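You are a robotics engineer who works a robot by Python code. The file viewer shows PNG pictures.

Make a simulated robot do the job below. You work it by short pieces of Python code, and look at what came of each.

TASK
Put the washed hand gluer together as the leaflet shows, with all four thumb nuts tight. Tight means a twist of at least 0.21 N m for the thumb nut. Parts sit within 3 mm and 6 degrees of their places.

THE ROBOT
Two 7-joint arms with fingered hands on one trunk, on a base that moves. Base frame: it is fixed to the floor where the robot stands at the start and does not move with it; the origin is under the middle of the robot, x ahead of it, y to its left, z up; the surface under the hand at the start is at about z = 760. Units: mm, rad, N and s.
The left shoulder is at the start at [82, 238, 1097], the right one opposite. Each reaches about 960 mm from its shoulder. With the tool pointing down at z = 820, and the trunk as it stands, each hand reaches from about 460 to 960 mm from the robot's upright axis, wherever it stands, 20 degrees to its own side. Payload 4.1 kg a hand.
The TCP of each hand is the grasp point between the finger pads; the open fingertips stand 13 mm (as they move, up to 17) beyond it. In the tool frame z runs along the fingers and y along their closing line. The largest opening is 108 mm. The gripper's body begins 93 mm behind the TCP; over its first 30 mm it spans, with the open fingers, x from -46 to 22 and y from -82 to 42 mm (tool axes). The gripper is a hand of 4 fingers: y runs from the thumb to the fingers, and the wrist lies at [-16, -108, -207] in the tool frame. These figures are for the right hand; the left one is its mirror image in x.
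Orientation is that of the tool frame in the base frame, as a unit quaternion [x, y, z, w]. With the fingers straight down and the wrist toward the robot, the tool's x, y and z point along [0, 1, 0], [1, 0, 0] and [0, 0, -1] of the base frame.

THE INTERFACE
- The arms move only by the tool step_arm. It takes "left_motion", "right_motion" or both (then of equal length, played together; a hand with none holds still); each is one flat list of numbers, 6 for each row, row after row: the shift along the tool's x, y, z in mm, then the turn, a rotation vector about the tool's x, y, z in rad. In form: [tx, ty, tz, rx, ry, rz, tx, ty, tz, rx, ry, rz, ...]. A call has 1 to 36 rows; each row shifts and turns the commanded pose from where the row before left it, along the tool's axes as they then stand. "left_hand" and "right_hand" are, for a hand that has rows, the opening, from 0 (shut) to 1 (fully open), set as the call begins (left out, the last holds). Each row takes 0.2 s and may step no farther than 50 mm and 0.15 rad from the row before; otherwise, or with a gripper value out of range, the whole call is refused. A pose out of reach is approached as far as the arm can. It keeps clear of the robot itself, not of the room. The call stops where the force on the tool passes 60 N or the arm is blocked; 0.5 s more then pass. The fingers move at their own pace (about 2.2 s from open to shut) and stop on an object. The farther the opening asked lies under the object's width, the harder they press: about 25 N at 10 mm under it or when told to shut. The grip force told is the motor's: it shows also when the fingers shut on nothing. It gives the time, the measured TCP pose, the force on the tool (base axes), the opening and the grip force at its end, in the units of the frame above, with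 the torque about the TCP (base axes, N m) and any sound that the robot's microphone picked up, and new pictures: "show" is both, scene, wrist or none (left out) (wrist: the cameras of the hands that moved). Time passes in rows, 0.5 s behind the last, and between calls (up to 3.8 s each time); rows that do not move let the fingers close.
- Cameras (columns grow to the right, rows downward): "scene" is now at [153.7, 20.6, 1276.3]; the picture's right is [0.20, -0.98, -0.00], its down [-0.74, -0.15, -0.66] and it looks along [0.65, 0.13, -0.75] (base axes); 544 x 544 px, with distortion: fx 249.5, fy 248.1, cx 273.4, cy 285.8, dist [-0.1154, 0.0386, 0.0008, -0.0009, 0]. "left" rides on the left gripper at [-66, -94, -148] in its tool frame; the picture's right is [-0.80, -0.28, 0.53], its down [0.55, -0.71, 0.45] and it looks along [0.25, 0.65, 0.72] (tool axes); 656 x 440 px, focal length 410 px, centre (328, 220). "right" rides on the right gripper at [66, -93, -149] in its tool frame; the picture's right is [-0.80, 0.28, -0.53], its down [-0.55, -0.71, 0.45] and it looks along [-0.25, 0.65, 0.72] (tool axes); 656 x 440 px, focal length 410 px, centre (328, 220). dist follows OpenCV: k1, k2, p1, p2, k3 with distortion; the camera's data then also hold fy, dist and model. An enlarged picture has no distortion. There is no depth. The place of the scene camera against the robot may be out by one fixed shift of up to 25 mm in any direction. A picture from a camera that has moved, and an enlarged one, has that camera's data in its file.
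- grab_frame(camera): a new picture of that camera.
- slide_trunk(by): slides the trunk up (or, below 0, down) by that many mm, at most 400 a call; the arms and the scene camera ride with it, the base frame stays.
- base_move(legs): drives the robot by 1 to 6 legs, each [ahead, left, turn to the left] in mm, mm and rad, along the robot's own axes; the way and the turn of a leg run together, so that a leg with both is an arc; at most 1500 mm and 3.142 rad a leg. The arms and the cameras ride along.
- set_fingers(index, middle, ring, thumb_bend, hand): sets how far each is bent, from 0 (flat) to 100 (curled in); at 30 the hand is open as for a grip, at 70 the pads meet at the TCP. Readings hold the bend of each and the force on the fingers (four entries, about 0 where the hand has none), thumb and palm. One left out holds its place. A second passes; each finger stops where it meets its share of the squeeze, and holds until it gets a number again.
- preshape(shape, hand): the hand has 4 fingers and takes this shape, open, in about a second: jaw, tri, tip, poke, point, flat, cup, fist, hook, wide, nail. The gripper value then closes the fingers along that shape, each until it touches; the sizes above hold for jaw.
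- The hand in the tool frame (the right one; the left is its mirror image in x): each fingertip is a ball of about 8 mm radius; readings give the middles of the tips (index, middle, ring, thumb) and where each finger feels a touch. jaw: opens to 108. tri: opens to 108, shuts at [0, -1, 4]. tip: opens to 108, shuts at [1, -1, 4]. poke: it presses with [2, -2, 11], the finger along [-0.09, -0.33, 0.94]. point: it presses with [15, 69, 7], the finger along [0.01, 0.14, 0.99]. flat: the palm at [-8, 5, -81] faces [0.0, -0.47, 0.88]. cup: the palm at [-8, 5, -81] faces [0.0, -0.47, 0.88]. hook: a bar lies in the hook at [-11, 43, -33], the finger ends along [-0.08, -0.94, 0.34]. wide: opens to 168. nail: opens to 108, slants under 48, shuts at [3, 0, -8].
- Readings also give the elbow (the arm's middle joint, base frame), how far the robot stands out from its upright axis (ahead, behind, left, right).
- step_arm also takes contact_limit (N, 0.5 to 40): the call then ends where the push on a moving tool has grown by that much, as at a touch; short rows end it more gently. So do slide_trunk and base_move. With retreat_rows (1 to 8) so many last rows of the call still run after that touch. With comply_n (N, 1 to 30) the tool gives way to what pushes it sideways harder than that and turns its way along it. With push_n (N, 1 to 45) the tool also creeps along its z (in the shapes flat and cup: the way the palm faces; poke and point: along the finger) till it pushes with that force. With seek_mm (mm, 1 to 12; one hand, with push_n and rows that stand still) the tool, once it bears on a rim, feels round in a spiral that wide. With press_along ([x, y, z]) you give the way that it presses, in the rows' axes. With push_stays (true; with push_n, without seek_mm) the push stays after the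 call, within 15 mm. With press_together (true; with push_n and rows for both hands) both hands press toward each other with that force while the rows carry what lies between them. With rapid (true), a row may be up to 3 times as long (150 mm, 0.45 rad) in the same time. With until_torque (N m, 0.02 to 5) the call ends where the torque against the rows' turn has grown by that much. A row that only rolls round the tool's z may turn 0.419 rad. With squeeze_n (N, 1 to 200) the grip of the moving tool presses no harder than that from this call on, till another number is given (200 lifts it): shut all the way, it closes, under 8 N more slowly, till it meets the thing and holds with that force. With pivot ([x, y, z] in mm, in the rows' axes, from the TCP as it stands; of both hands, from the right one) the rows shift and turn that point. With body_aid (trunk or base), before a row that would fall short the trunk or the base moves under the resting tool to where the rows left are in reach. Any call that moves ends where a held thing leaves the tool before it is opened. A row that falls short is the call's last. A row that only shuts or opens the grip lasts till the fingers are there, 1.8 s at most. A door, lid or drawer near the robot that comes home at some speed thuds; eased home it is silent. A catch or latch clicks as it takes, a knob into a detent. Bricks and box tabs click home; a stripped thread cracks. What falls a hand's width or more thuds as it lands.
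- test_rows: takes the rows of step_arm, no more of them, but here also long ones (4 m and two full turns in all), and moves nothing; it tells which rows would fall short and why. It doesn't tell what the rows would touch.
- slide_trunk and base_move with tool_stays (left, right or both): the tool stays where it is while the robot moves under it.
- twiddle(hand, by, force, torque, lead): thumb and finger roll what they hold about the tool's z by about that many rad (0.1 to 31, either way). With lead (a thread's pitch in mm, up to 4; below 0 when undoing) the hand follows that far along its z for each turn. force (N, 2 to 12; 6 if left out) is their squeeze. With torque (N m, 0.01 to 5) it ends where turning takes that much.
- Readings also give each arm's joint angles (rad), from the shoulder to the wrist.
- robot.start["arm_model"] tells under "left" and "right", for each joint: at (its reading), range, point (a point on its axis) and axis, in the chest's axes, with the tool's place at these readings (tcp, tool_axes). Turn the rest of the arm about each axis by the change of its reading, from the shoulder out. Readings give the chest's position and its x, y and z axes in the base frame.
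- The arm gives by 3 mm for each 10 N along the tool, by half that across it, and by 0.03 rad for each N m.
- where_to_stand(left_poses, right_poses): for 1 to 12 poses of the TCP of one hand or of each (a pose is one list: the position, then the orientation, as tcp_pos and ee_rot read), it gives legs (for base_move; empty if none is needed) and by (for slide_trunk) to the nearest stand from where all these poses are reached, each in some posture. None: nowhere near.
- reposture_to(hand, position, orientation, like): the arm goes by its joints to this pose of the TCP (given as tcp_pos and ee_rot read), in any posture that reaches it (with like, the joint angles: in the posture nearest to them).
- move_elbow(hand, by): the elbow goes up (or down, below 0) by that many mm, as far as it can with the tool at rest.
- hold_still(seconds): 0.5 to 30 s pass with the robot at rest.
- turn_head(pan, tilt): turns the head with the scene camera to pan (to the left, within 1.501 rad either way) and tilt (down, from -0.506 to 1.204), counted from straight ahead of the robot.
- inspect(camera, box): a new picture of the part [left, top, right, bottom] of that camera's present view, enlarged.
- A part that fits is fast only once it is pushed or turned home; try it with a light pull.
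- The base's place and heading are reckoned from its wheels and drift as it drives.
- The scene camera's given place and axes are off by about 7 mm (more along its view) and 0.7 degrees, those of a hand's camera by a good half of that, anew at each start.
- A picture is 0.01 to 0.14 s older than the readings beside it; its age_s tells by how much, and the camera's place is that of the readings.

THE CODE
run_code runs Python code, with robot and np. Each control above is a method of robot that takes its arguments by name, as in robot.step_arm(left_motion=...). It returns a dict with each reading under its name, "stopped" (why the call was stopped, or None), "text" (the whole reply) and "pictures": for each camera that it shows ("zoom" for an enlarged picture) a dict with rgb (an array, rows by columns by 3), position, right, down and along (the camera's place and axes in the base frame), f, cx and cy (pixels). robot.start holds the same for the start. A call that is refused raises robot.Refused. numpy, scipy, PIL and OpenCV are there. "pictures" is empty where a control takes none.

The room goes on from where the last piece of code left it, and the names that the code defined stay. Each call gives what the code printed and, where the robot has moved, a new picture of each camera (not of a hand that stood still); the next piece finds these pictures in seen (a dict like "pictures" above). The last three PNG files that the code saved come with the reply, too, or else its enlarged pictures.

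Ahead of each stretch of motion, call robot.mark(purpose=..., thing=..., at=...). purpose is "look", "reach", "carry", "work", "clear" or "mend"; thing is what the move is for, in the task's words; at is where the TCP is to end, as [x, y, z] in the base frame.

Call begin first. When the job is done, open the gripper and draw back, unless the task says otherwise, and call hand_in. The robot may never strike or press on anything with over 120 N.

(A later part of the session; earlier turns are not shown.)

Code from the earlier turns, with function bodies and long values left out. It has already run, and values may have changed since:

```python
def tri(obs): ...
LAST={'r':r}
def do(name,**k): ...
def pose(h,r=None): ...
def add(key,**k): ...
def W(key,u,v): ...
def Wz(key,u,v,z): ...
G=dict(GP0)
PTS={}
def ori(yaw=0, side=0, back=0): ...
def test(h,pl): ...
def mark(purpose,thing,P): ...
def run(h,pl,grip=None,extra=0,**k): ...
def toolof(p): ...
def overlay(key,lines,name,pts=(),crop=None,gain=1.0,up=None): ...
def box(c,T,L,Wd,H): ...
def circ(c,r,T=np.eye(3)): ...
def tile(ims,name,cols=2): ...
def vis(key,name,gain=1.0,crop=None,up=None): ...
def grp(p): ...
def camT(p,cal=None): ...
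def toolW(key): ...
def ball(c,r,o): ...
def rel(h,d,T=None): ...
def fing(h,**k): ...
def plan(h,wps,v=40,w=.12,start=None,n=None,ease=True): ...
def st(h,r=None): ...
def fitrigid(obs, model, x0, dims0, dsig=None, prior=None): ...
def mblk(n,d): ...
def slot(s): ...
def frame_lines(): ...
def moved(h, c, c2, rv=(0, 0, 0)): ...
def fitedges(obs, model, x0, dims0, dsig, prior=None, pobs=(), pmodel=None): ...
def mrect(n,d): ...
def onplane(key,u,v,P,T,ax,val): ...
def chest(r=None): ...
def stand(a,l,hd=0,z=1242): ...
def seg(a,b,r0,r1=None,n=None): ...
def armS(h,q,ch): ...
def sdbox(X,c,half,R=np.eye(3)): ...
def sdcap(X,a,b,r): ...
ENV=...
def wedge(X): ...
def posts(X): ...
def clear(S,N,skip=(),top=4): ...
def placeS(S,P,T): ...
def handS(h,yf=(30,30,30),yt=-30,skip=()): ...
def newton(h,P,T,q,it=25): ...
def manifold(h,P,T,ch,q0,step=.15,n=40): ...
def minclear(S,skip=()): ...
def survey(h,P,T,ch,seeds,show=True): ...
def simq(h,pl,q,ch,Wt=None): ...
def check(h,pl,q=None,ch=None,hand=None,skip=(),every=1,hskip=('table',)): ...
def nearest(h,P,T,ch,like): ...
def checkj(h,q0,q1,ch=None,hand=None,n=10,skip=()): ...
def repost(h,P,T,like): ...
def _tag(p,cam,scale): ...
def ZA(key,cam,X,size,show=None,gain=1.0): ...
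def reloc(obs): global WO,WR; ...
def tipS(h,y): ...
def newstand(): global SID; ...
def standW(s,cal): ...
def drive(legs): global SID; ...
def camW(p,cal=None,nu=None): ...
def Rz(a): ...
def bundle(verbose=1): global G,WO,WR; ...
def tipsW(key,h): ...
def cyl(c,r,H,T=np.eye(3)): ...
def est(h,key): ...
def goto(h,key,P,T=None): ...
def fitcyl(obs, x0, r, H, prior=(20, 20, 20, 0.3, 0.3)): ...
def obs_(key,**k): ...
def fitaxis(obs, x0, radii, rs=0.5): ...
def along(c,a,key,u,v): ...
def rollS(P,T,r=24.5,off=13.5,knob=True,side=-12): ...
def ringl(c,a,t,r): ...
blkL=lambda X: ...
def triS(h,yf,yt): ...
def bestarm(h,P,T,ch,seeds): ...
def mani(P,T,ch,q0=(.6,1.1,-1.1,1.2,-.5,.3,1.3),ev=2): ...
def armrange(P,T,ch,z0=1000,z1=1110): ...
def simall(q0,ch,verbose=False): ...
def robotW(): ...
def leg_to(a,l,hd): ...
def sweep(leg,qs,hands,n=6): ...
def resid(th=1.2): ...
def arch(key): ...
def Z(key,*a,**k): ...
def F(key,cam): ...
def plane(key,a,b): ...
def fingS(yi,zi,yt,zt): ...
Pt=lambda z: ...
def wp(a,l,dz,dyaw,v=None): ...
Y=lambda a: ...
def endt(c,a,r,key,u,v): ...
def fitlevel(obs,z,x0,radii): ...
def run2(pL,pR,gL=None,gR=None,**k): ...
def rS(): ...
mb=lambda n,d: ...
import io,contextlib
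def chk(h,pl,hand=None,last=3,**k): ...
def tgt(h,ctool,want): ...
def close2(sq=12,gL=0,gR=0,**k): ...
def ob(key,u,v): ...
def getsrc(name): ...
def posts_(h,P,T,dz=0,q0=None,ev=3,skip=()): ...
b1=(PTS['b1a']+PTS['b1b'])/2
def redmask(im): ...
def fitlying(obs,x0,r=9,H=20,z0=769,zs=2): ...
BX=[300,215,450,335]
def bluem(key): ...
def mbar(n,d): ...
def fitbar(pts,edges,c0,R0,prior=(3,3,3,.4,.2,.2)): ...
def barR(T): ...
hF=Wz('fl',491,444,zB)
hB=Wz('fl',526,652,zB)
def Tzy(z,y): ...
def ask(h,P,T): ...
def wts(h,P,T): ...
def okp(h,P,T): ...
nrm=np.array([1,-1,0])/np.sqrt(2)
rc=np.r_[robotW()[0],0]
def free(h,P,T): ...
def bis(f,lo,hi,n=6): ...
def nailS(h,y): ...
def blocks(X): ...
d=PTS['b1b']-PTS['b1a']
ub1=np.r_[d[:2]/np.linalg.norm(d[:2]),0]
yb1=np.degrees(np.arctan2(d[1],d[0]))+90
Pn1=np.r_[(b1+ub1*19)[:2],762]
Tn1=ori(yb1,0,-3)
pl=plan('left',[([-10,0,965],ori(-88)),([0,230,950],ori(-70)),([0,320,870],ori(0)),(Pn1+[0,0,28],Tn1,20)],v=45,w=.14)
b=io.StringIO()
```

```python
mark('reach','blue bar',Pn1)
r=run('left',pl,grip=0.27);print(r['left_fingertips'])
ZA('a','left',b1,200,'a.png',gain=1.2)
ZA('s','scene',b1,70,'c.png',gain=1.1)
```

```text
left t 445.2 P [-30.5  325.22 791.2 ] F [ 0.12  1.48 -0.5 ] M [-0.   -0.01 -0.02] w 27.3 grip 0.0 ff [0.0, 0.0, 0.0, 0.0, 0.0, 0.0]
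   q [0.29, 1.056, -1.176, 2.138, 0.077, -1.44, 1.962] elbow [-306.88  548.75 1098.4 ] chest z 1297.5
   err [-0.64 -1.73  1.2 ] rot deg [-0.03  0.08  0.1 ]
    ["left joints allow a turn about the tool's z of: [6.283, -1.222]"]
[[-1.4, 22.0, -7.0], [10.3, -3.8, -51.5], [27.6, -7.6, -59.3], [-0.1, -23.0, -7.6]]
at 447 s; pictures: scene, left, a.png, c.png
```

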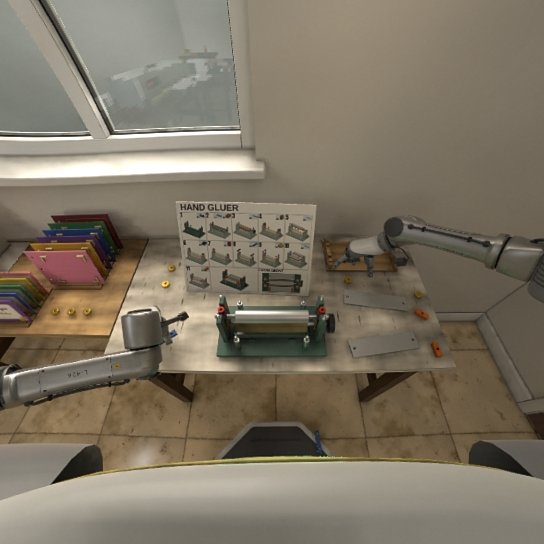

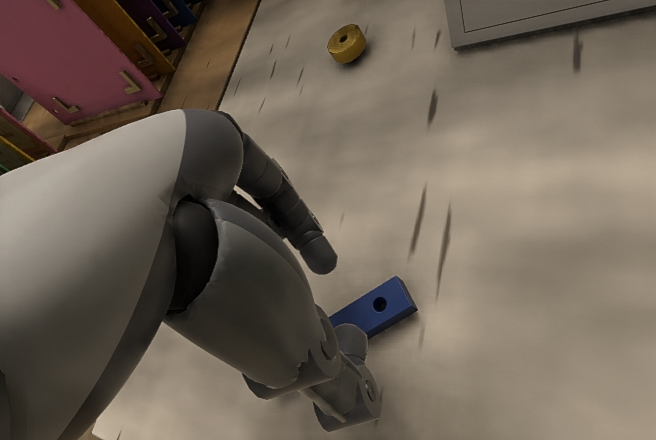

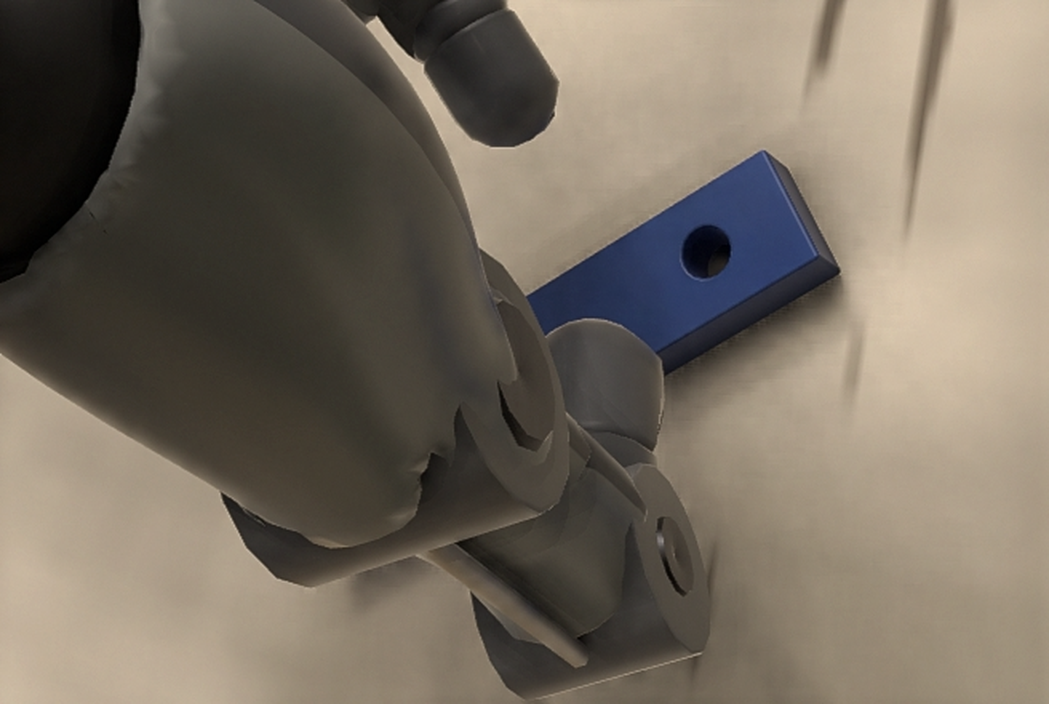

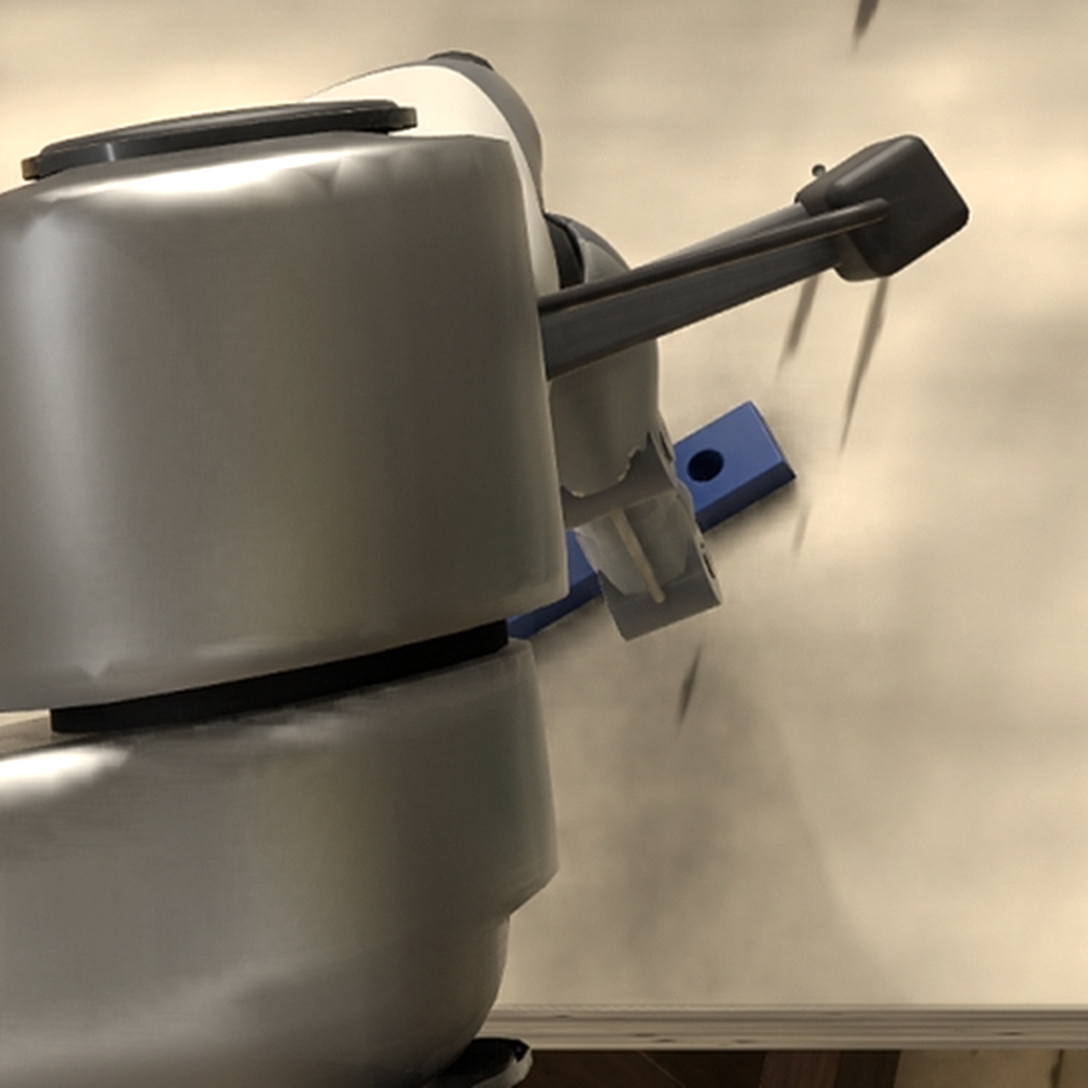

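```python
hb=Wz('a',706,252,768.3);P,T=toolW('a');print(hb,PTS['b1b'],P)
PL,TLc=pose('left')
tg=hb-ub1*11;tg[2]=763.5
pl=plan('left',[(PL+tg-P,None)],v=10)
r=run('left',pl)
r=run('left',[pose('left')],extra=4,push_n=3);print(r['left_fingertips'])
r=run('left',[pose('left')],grip=0,extra=1,squeeze_n=7,push_n=3);print(r['left_fingertips'])
Z('h0','left',BX,'a.png',gain=1.3)
```

```text
[-23.49 317.32 768.3 ] [-23.27 318.04 768.35] [-29.74 325.06 790.61]
left t 450.5 P [-30.48 326.97 762.3 ] F [-0.02  0.45  0.6 ] M [-0.01 -0.02  0.02] w 27.3 grip 0.1 ff [0.0, 0.1, 0.0, 0.0, 0.0, 0.0]
   q [0.269, 1.018, -1.187, 2.059, 0.037, -1.391, 1.965] elbow [-309.97  541.91 1087.4 ] chest z 1297.5
   err [ 0.28  0.62 -1.79] rot deg [-0. -0. -0.]
    ["left joints allow a turn about the tool's z of: [6.283, -1.222]"]
left t 451.7 P [-30.19 326.4  762.2 ] F [-0.57  0.92  2.4 ] M [ 0.06 -0.04  0.01] w 28.3 grip 0.0 ff [2.9, 0.0, 0.0, 0.0, 0.0, 0.0]
   q [0.267, 1.014, -1.187, 2.054, 0.033, -1.389, 1.967] elbow [-308.59  537.67 1086.1 ] chest z 1297.5
   left_touch [[-5.7, 19.3, 0.6], None, None, None]
   err [ 0.29 -0.57 -0.1 ] rot deg [ 0.09 -0.07 -0.11]
    ["left joints allow a turn about the tool's z of: [6.283, -1.222]"]
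[[-0.6, 22.0, -8.3], [10.3, -3.8, -51.5], [27.6, -7.6, -59.3], [-0.1, -23.0, -7.6]]
left t 453.4 P [-30.4  326.16 761.8 ] F [ 0.78 -0.46  2.6 ] M [-0.03 -0.03 -0.02] w 13.5 grip 6.9 ff [7.6, 0.0, 0.0, 0.1, 6.2, 0.1]
   q [0.267, 1.016, -1.187, 2.054, 0.035, -1.388, 1.965] elbow [-308.59  537.67 1086.1 ] chest z 1297.5
   left_touch [[-3.5, 11.1, -6.3], None, None, [-1.3, -7.0, -7.0]]
   err [-0.21 -0.23 -0.4 ] rot deg [-0.18  0.15  0.11]
    ["left joints allow a turn about the tool's z of: [6.283, -1.222]"]
[[-1.9, 16.3, -8.3], [10.1, -3.9, -56.8], [27.5, -8.1, -64.7], [-1.4, -13.3, -8.5]]
at 454 s; pictures: scene, left, a.png
```

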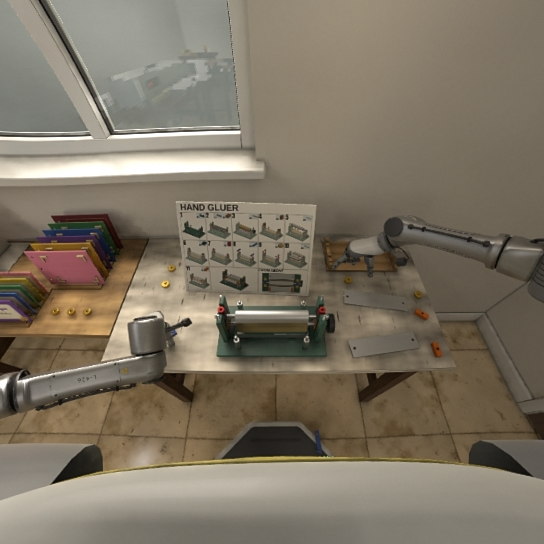

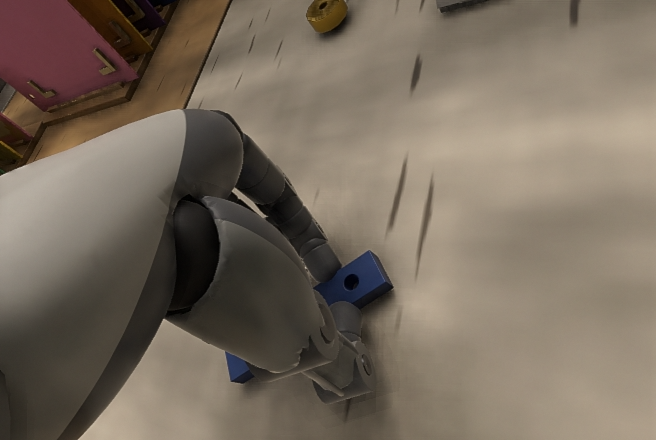

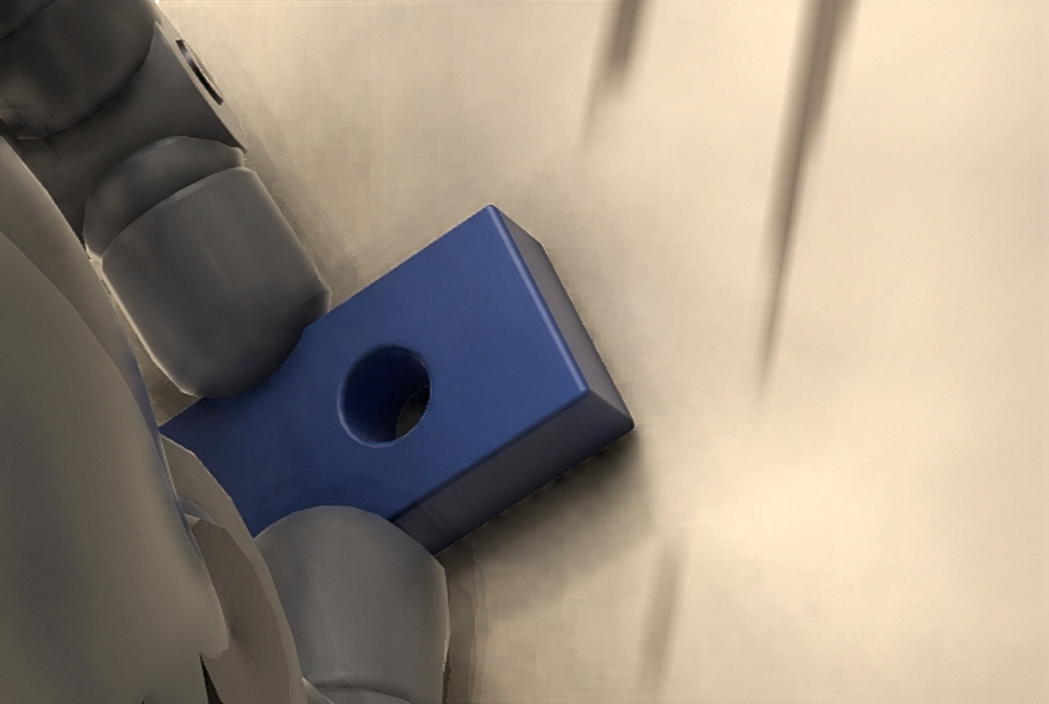

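```python
PL,TLc=pose('left');z0=PL[2]
ye=8;ue=np.array([np.sin(np.radians(ye)),-np.cos(np.radians(ye)),0])
E=np.array([-77,157,0.]);Pe=E-ue*24;Pe[2]=z0+18
P1=Pe-ue*17
pl=plan('left',[([-55,288,z0+1.5],ori(24,0,-2)),(np.r_[(Pe-ue*55)[:2],z0+2],ori(ye,0,-2)),(np.r_[(Pe-ue*26)[:2],z0+15],ori(ye,10,-2),14),(P1,ori(ye,13,-2),10)],v=22,w=.11)
_=chk('left',pl,hand=nailS('left',15))
mark('carry','blue bar',Pe)
r=run('left',pl);print(r['left_fingertips'])
Z('h1','left',[290,170,530,370],'a.png',gain=1.2)
ZA('s','scene',P1,70,'c.png',gain=1.1)
```

```text
left 11 rows; min lim 0.33 min clear [(23, 'nail', 'blocks', '10'), (26, 'nail', 'blocks', '9')] q_end [ 0.23  1.02 -1.33  2.18 -0.24 -1.06  1.85]
left t 457.0 P [-83.76 197.63 778.5 ] F [ 0.23 -0.21 -1.4 ] M [-0.03  0.03  0.02] w 11.6 grip 7.3 ff [5.5, 0.1, 0.0, 0.0, 6.3, 0.0]
   q [0.218, 1.007, -1.319, 2.178, -0.244, -1.072, 1.84] elbow [-332.47  539.24 1078.  ] chest z 1298.5
   left_touch [[0.6, 11.7, -3.2], None, None, [1.9, -6.9, -1.3]]
   err [-1.05  0.03 -1.3 ] rot deg [ 0.12 -0.02 -0.01]
    ["left joints allow a turn about the tool's z of: [5.934, -1.222]"]
[[-2.1, 13.7, -7.8], [9.7, -1.7, -63.7], [26.6, -5.1, -70.7], [-1.6, -12.9, -8.0]]
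at 459 s; pictures: scene, left, a.png, c.png
```

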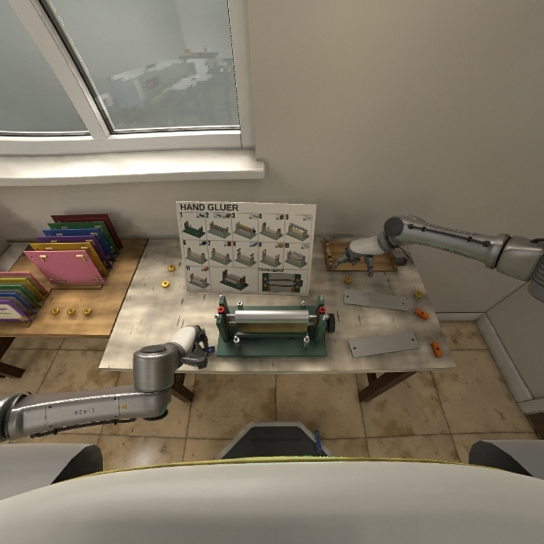

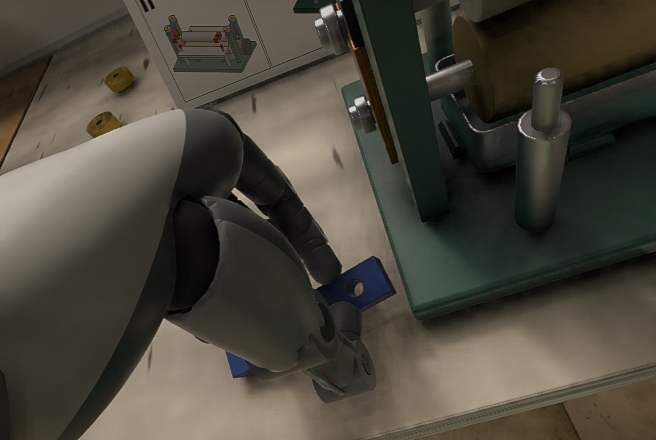

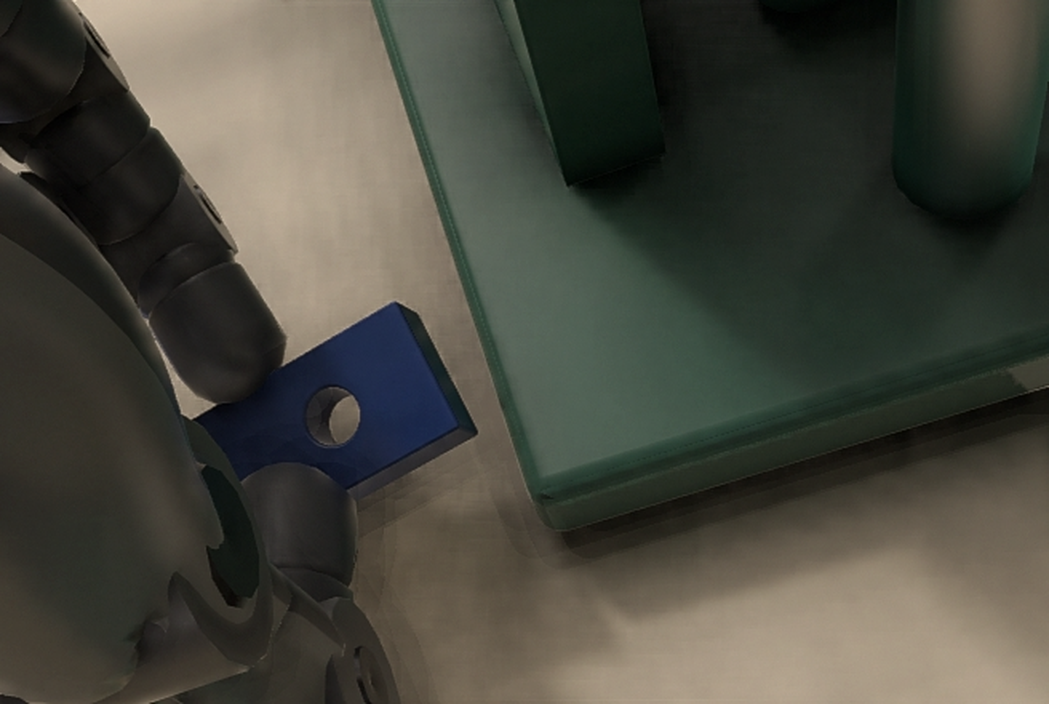

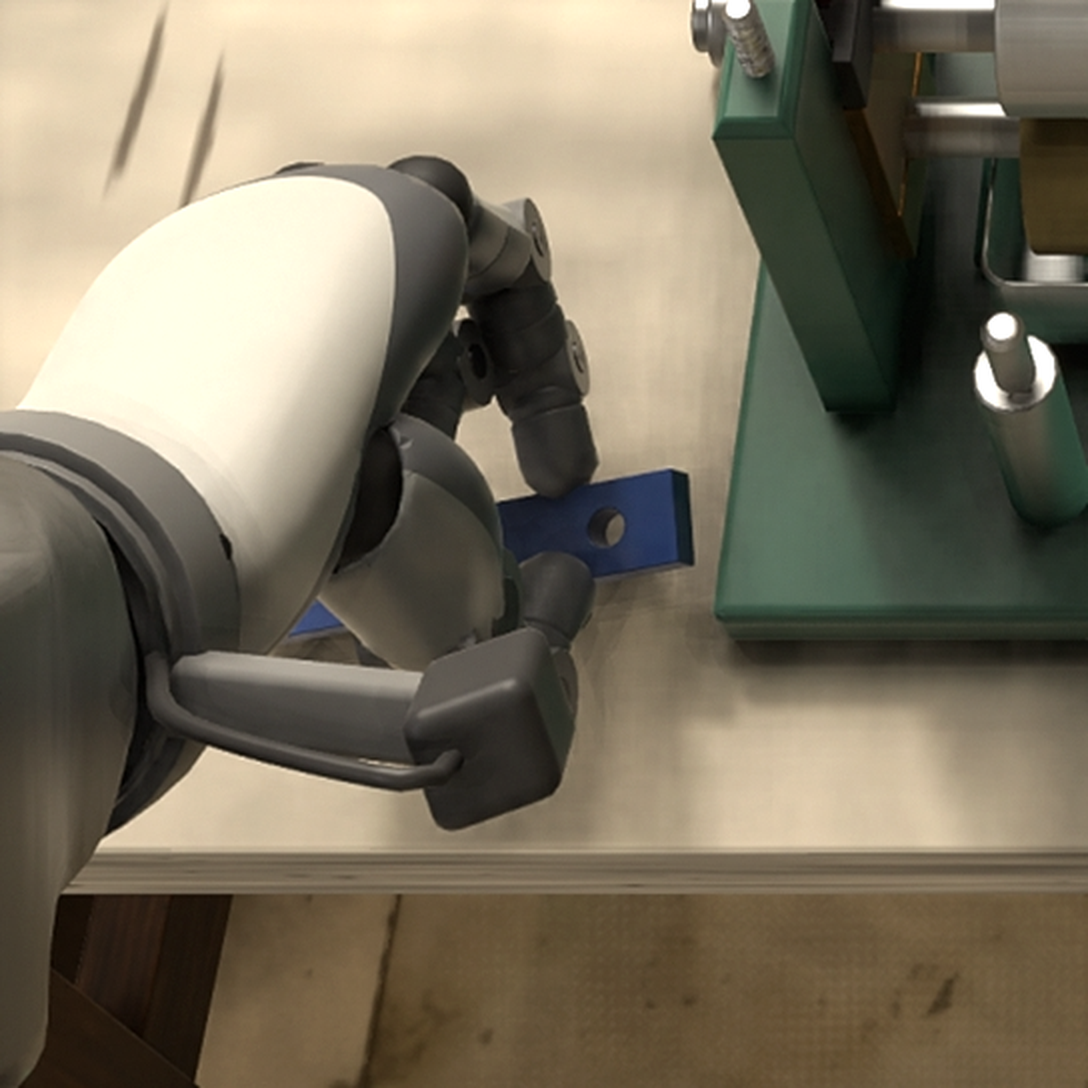

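```python
add('h1',baseFLt=(543,497));add('s',baseFLt=(719,612),stud_LF=(738,10),pin_LF=(1002,326));bundle(0);print(PTS['baseFLt'])
for a_,b_ in [((478,432),(694,565)),((418,316),(689,474)),((459,426),(677,563)),((396,302),(671,469))]:
    print(tri([W('h1',*a_),W('s',*b_)]))
```

```text
[-94.36 166.62 773.59]
(array([-87.32, 171.14, 780.84]), [0.36977449660230755, 0.36977449660226325])
(array([-69.86, 173.97, 782.58]), [0.20129454966417273, 0.2012945496641413])
(array([-90.04, 172.42, 789.39]), [0.40928628649187215, 0.40928628649188004])
(array([-72.58, 175.26, 792.  ]), [0.18478771513639672, 0.18478771513637554])
at 459 s; pictures: none, as the robot has not moved
```

```python
PL,TLc=pose('left')
r=run('left',plan('left',[(PL+[3,-15,0],None)],n=2,ease=False))
PL2,_=pose('left')
r=run('left',plan('left',[(PL2+[0,0,-7],None)],v=2.4,ease=False),contact_limit=1.5)
PL,TLc=pose('left')
Tg=ori(10,12,0)
Pm=PL-ue*20+[0,0,-4]
pl=[(PL,TLc)]*3+plan('left',[(PL+[0,5,16],None),(Pm+[-3,14,42],Tg)],v=16)
H,HN=triS('left',61,-61);print(clear(placeS(H,Pm+[-3,14,42],Tg),HN,('table',),3))
r=run('left',pl,grip=0.3)
r=do('preshape',shape='tri',hand='left');st('left',r)
Z('h1','left',[230,200,530,440],'a.png',gain=1.2)
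ZA('s','scene',Pm,70,'c.png',gain=1.1)
```

```text
left t 461.5 P [-79.7  182.09 778.2 ] F [-0.31  0.03 -0.1 ] M [0.01 0.04 0.  ] w 13.3 grip 7.0 ff [5.5, 0.0, 0.0, 0.0, 6.6, 0.0]
   q [0.232, 0.965, -1.323, 2.173, -0.234, -1.108, 1.826] elbow [-323.4   529.66 1063.3 ] chest z 1298.5
   left_touch [[1.3, 10.4, -4.5], None, None, [2.9, -6.7, -0.9]]
   err [ 1.06 -0.55 -0.3 ] rot deg [ 0. -0. -0.]
    ["left joints allow a turn about the tool's z of: [5.934, -1.396]"]
STOPPED: stopped in row 2 (left hand): the force on the tool changed by as much as was asked; the commanded pose now lies on the row's line, as far along as the tool got
left t 462.8 P [-79.75 182.22 778.2 ] F [-0.09  0.04 -0.2 ] M [-0.05 -0.01  0.02] w 12.5 grip 6.5 ff [5.4, 0.0, 0.0, 0.1, 6.2, 0.1]
   q [0.232, 0.965, -1.321, 2.175, -0.232, -1.11, 1.824] elbow [-322.66  526.69 1066.  ] chest z 1298.5
   left_touch [[-0.5, 9.7, -3.4], None, None, [2.3, -7.9, -2.2]]
   err [-0.05  0.13  7.  ] rot deg [ 0. -0. -0.]
    ["left joints allow a turn about the tool's z of: [5.934, -1.396]", "stopped in row 2 (left hand): the force on the tool changed by as much as was asked; the commanded pose now lies on the row's line, as far along as the tool got"]
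[(41, 'index', 'blocks'), (42, 'index', 'yellow'), (50, 'index', 'silver')]
left t 466.2 P [-85.53 215.33 815.2 ] F [-0.21 -0.46 -1.3 ] M [ 0.   -0.02  0.  ] w 33.4 grip 0.1 ff [0.0, 0.0, 0.1, 0.0, 0.0, 0.0]
   q [0.188, 1.066, -1.272, 2.29, -0.246, -1.159, 1.834] elbow [-339.97  552.51 1091.8 ] chest z 1298.5
   err [ 0.01 -0.69 -1.  ] rot deg [0.21 0.21 0.22]
    ["left joints allow a turn about the tool's z of: [5.934, -1.047]"]
left t 467.3 P [-85.53 215.33 815.4 ] F [-0.06  0.36 -0.2 ] M [-0.02  0.02  0.01] w 101.3 grip 0.0 ff [0.1, 0.0, 0.0, 0.1, 0.0, 0.0]
   q [0.188, 1.066, -1.272, 2.292, -0.244, -1.159, 1.833] elbow [-339.97  552.51 1091.8 ] chest z 1298.5
at 469 s; pictures: scene, left, a.png, c.png
```

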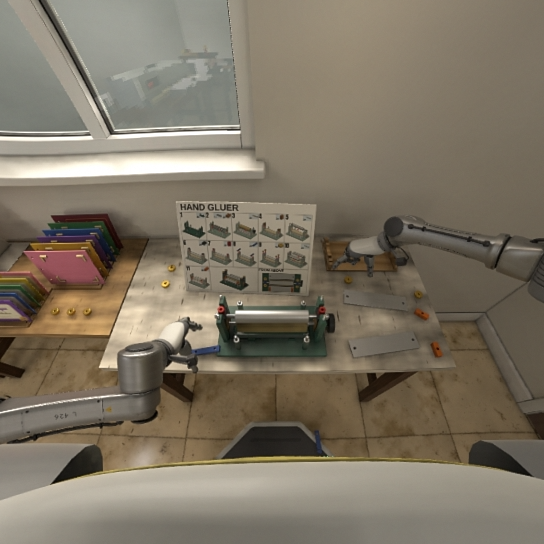

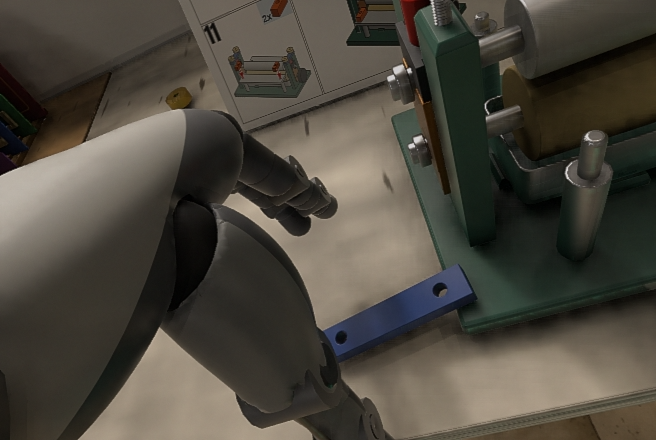

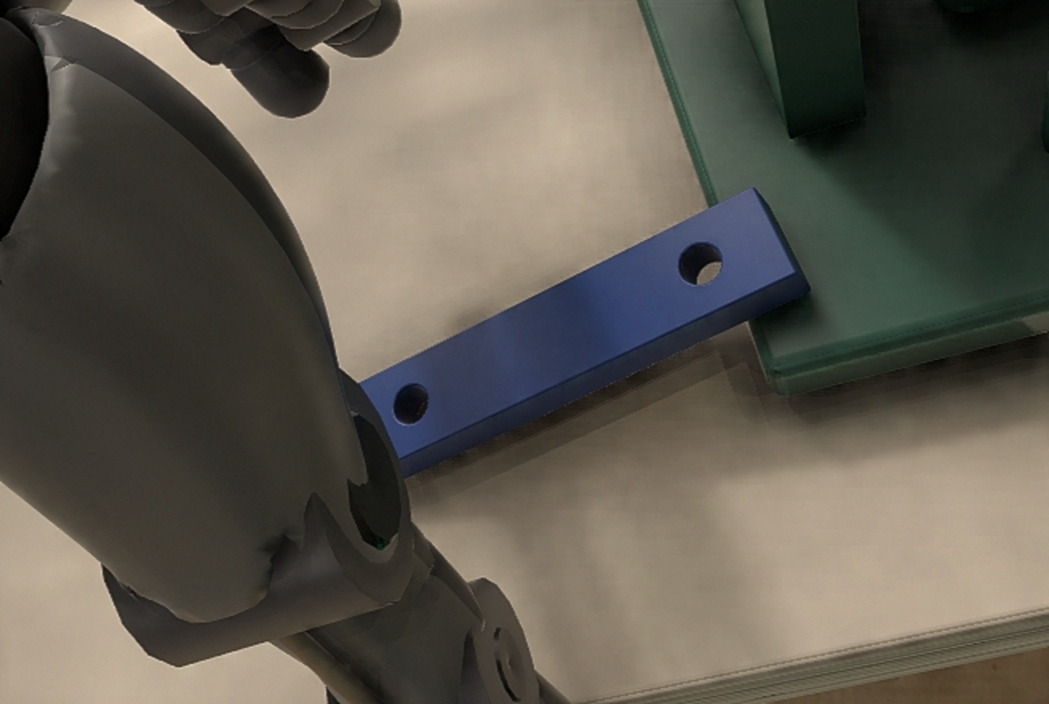

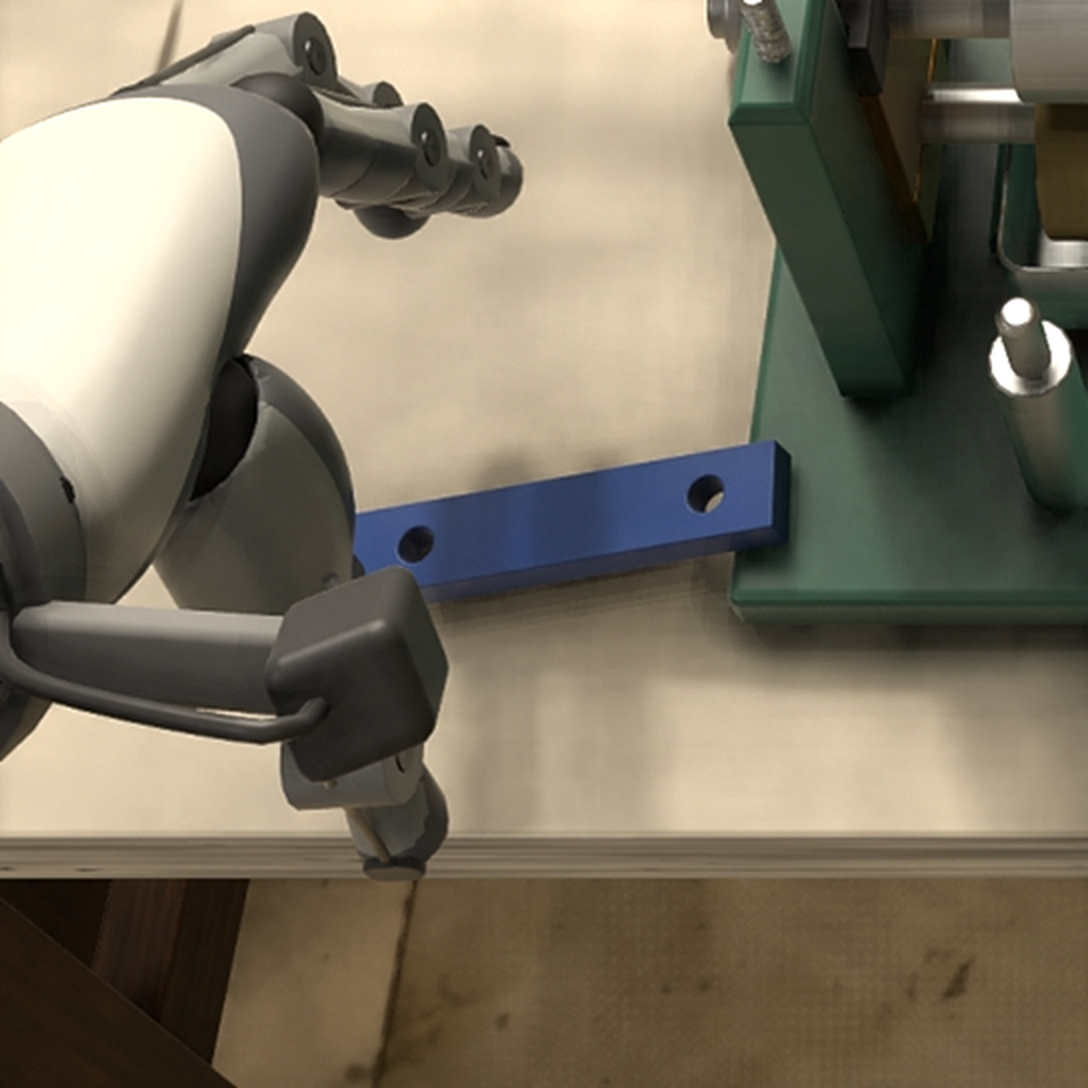

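```python
add('h1',baseFLt=(774,373));add('s',baseFLt=(733,598),pin_LF=(1018,312));bundle(0)
P,T=toolW('h1')
c,R=fitbar([('h1','hole',700,263),('h1','hole2',411,402),('h1','ci',753,187),('h1','ct',796,270),('h1','ctb',811,289),('s','hole',705,493),('s','hole2',415,543),('s','ci',776,441),('s','ct',774,524),('s','cib',791,454),('s','ctb',789,541)],
  [('h1','ci',380,374),('h1','ct',410,453),('h1','ctb',420,470),('s','ci',370,513),('s','ct',430,586)],[-83,200,778],barR(Tg),prior=(9,9,9,.3,.3,.3))
Tg=np.array([-R[:,0],R[:,1],-R[:,2]]).T
PL,TLc=pose('left')
Pg=c+R@[2.5,0,-4.15]-Tg@[0,0,3.8];print(Pg,P,PL)
Pg2=PL+Pg-(P+PL)/2 if False else PL+(Pg-P)
H,HN=triS('left',26,-26);print(clear(placeS(H,Pg,Tg),HN,(),3))
mark('reach','blue bar',Pg)
r=run('left',plan('left',[(Pg2-Tg[:,2]*20,Tg),(Pg2,Tg)],v=8),grip=0.3);print(r['left_fingertips'])
Z('h1','left',[230,200,530,440],'a.png',gain=1.2)
ZA('s','scene',Pm,70,'c.png',gain=1.1)
```

```text
centre [-79.76 201.63 777.87] roll/pitch/yaw [-2.01  1.09 -4.47] sd [0.17 0.08 0.38] [0.64 0.35 0.17] rms 2.06
[-79.53 199.12 778.  ] [-85.5  216.21 816.01] [-85.55 215.34 815.4 ]
[(4, 'middle', 'table'), (6, 'thumb', 'table'), (7, 'index', 'table')]
left t 471.6 P [-79.04 197.7  778.4 ] F [-1.19 -0.45  0.5 ] M [ 0.   -0.01  0.  ] w 35.3 grip 5.4 ff [0.1, 0.1, 0.0, 0.0, 0.0, 0.1]
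   q [0.23, 1.009, -1.325, 2.168, -0.248, -1.059, 1.798] elbow [-327.43  541.46 1079.2 ] chest z 1298.6
   err [ 0.54 -0.56  1.01] rot deg [-0.45 -0.23 -0.22]
    ["left joints allow a turn about the tool's z of: [5.934, -1.222]"]
[[-8.9, 24.0, 3.8], [9.9, 23.2, 3.4], [26.6, -7.5, -59.8], [2.2, -24.7, 2.8]]
at 473 s; pictures: scene, left, a.png, c.png
```

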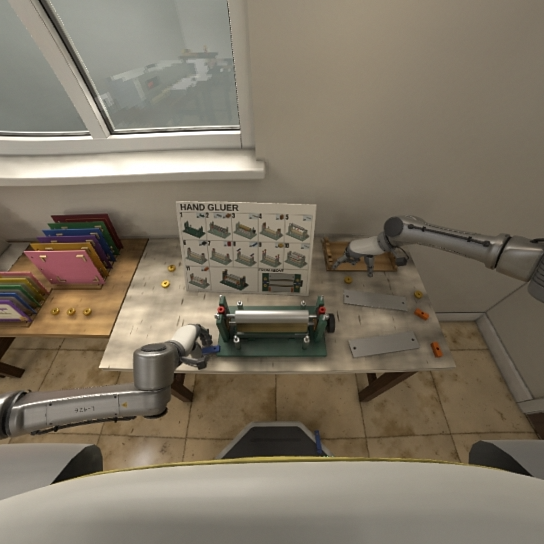

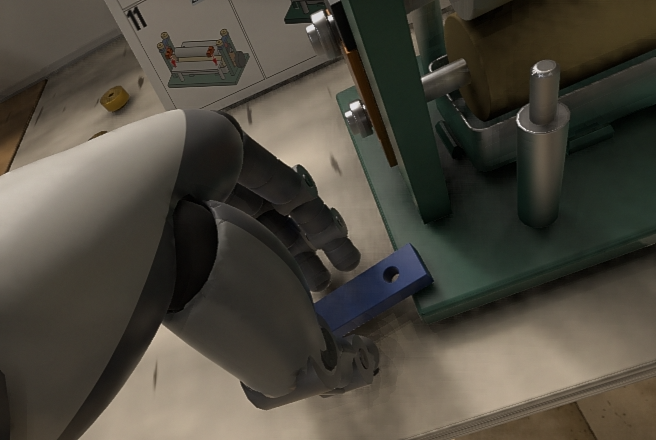

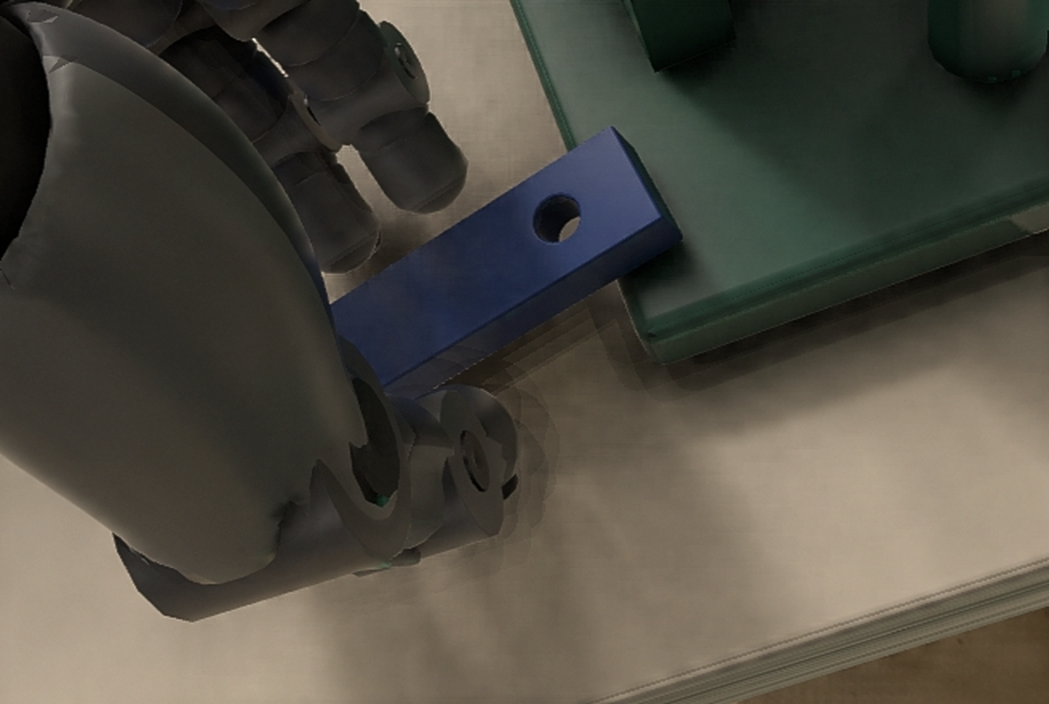

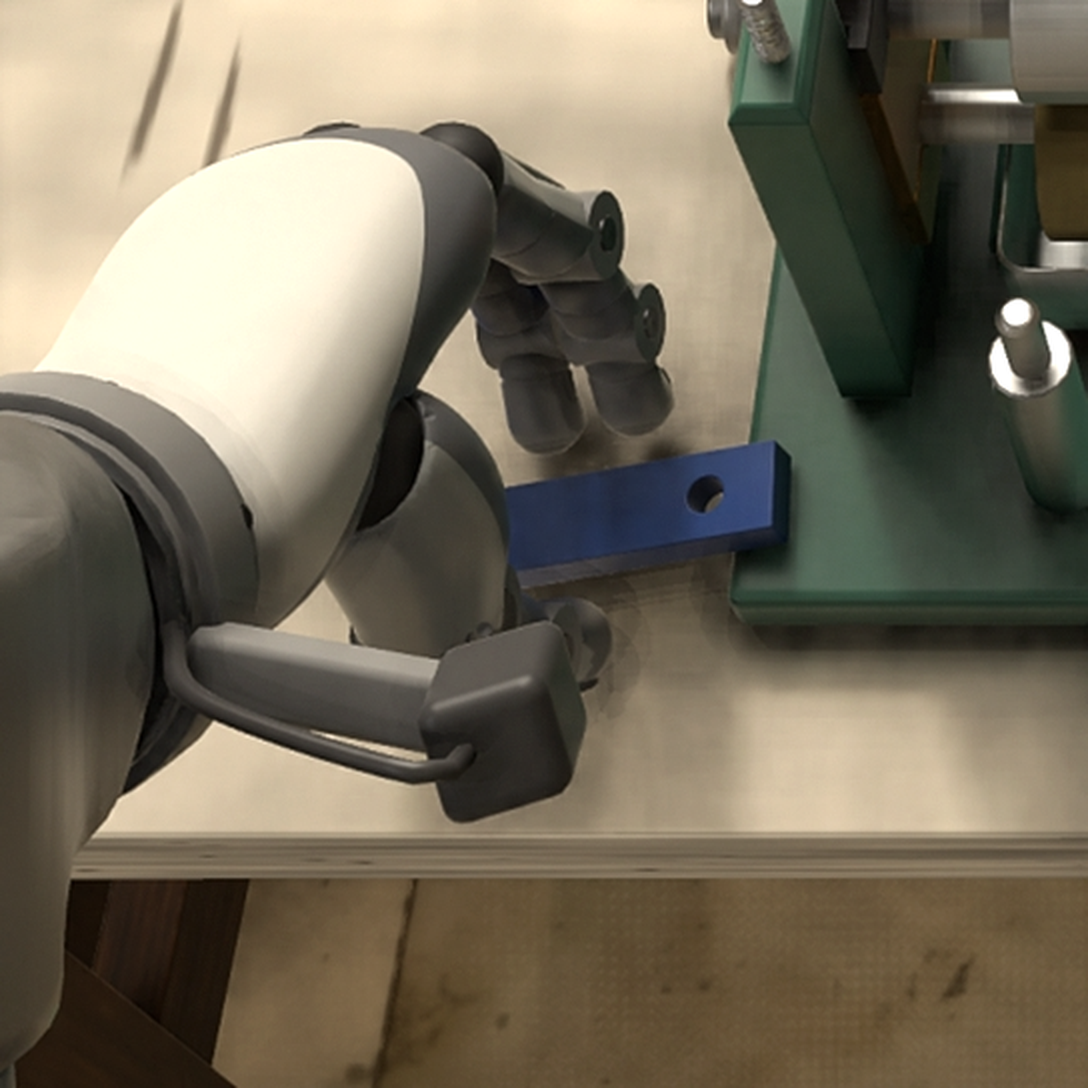

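```python
add('h1',baseFLt=(648,335));add('s',baseFLt=(733,598),pin_LF=(1018,312));bundle(0)
P,T=toolW('h1')
c,R=fitbar([('h1','hole',556,218),('h1','ci',612,127),('h1','ct',664,215),('h1','ctb',683,238),('s','hole',705,493),('s','ci',776,441),('s','ct',774,524),('s','cib',791,454),('s','ctb',789,541)],
  [('h1','ci',340,298),('h1','ct',390,384),('h1','ctb',430,392),('s','ci',515,488),('s','ct',525,568)],c,R,prior=(3,3,3,.1,.1,.1))
print('bar in tool',T.T@(c-P),P,pose('left')[0])
for t in tipsW('h1','left'):print((R.T@(t-c)).round(1))
for a_,b_ in [((420,166),(631,397)),((333,226),(543,414))]:
    X,e=tri([W('h1',*a_),W('s',*b_)]);print('seen',(R.T@(X-c)).round(1),np.round(e,2))
```

```text
centre [-81.11 201.53 779.68] roll/pitch/yaw [-0.25  1.45  0.98] sd [0.27 0.1  0.55] [0.65 0.74 0.4 ] rms 1.16
bar in tool [ 2.77 -2.19 -1.61] [-78.68 198.71 778.62] [-79.04 197.7  778.4 ]
[12.3 26.  -4.8]
[-6.5 25.5 -5.1]
[-25.9  -5.2  57.3]
[  0.3 -22.5  -4.5]
seen [12.6 24.7 -3.1] [0.03 0.03]
seen [-6.3 25.3 -4.7] [0.01 0.01]
at 473 s; pictures: none, as the robot has not moved
```

```python
r=run('left',[pose('left')],grip=0,extra=1,squeeze_n=12);print(r['left_fingertips'])
Z('h0','left',BX,'a.png',gain=1.3)
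PL,TLc=pose('left')
mark('carry','blue bar',np.r_[slot('L')[:2],935])
r=run('left',plan('left',[(PL+[0,4,12],None),(PL+[4,25,30],ori(0,6))],v=14));print(r['left_fingertips'])
Z('h1','left',BX,'b.png',gain=1.3)
print(bluem('h0'),bluem('h1'))
```

```text
left t 477.0 P [-79.45 197.78 778.1 ] F [-0.21  0.75  0.2 ] M [-0.02 -0.02  0.01] w 14.5 grip 12.4 ff [5.6, 5.8, 0.0, 0.0, 11.1, 0.0]
   q [0.23, 1.009, -1.325, 2.168, -0.248, -1.059, 1.798] elbow [-327.45  540.71 1080.5 ] chest z 1298.6
   left_touch [[-10.0, 9.1, 4.1], [10.0, 9.9, 4.2], None, [0.5, -8.7, 2.9]]
   err [-0.41  0.07 -0.3 ] rot deg [0. 0. 0.]
    ["left joints allow a turn about the tool's z of: [5.934, -1.222]"]
[[-8.8, 14.0, 3.7], [9.8, 13.6, 3.9], [27.1, -7.2, -64.5], [-0.9, -15.1, 2.5]]
left t 479.0 P [-76.41 223.95 808.2 ] F [-0.32  0.26 -0.8 ] M [ 0.03 -0.01  0.01] w 13.9 grip 12.1 ff [5.7, 5.9, 0.0, 0.0, 11.6, 0.0]
   q [0.281, 1.1, -1.339, 2.26, -0.19, -1.098, 1.684] elbow [-316.68  555.81 1110.2 ] chest z 1298.6
   left_touch [[-9.7, 9.4, 4.0], [9.4, 8.7, 4.0], None, [-0.1, -9.5, 4.0]]
   err [-0.96  1.17  0.1 ] rot deg [0.05 0.12 0.05]
    ["left joints allow a turn about the tool's z of: [5.934, -1.047]"]
[[-8.8, 14.0, 3.7], [9.8, 13.6, 3.9], [27.6, -5.7, -71.2], [-0.9, -15.1, 2.5]]
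(np.int64(49418), np.float64(345.33), np.float64(248.88), np.int64(540), np.int64(94)) (np.int64(43486), np.float64(352.84), np.float64(245.18), np.int64(538), np.int64(94))
at 480 s; pictures: scene, left, a.png, b.png
```

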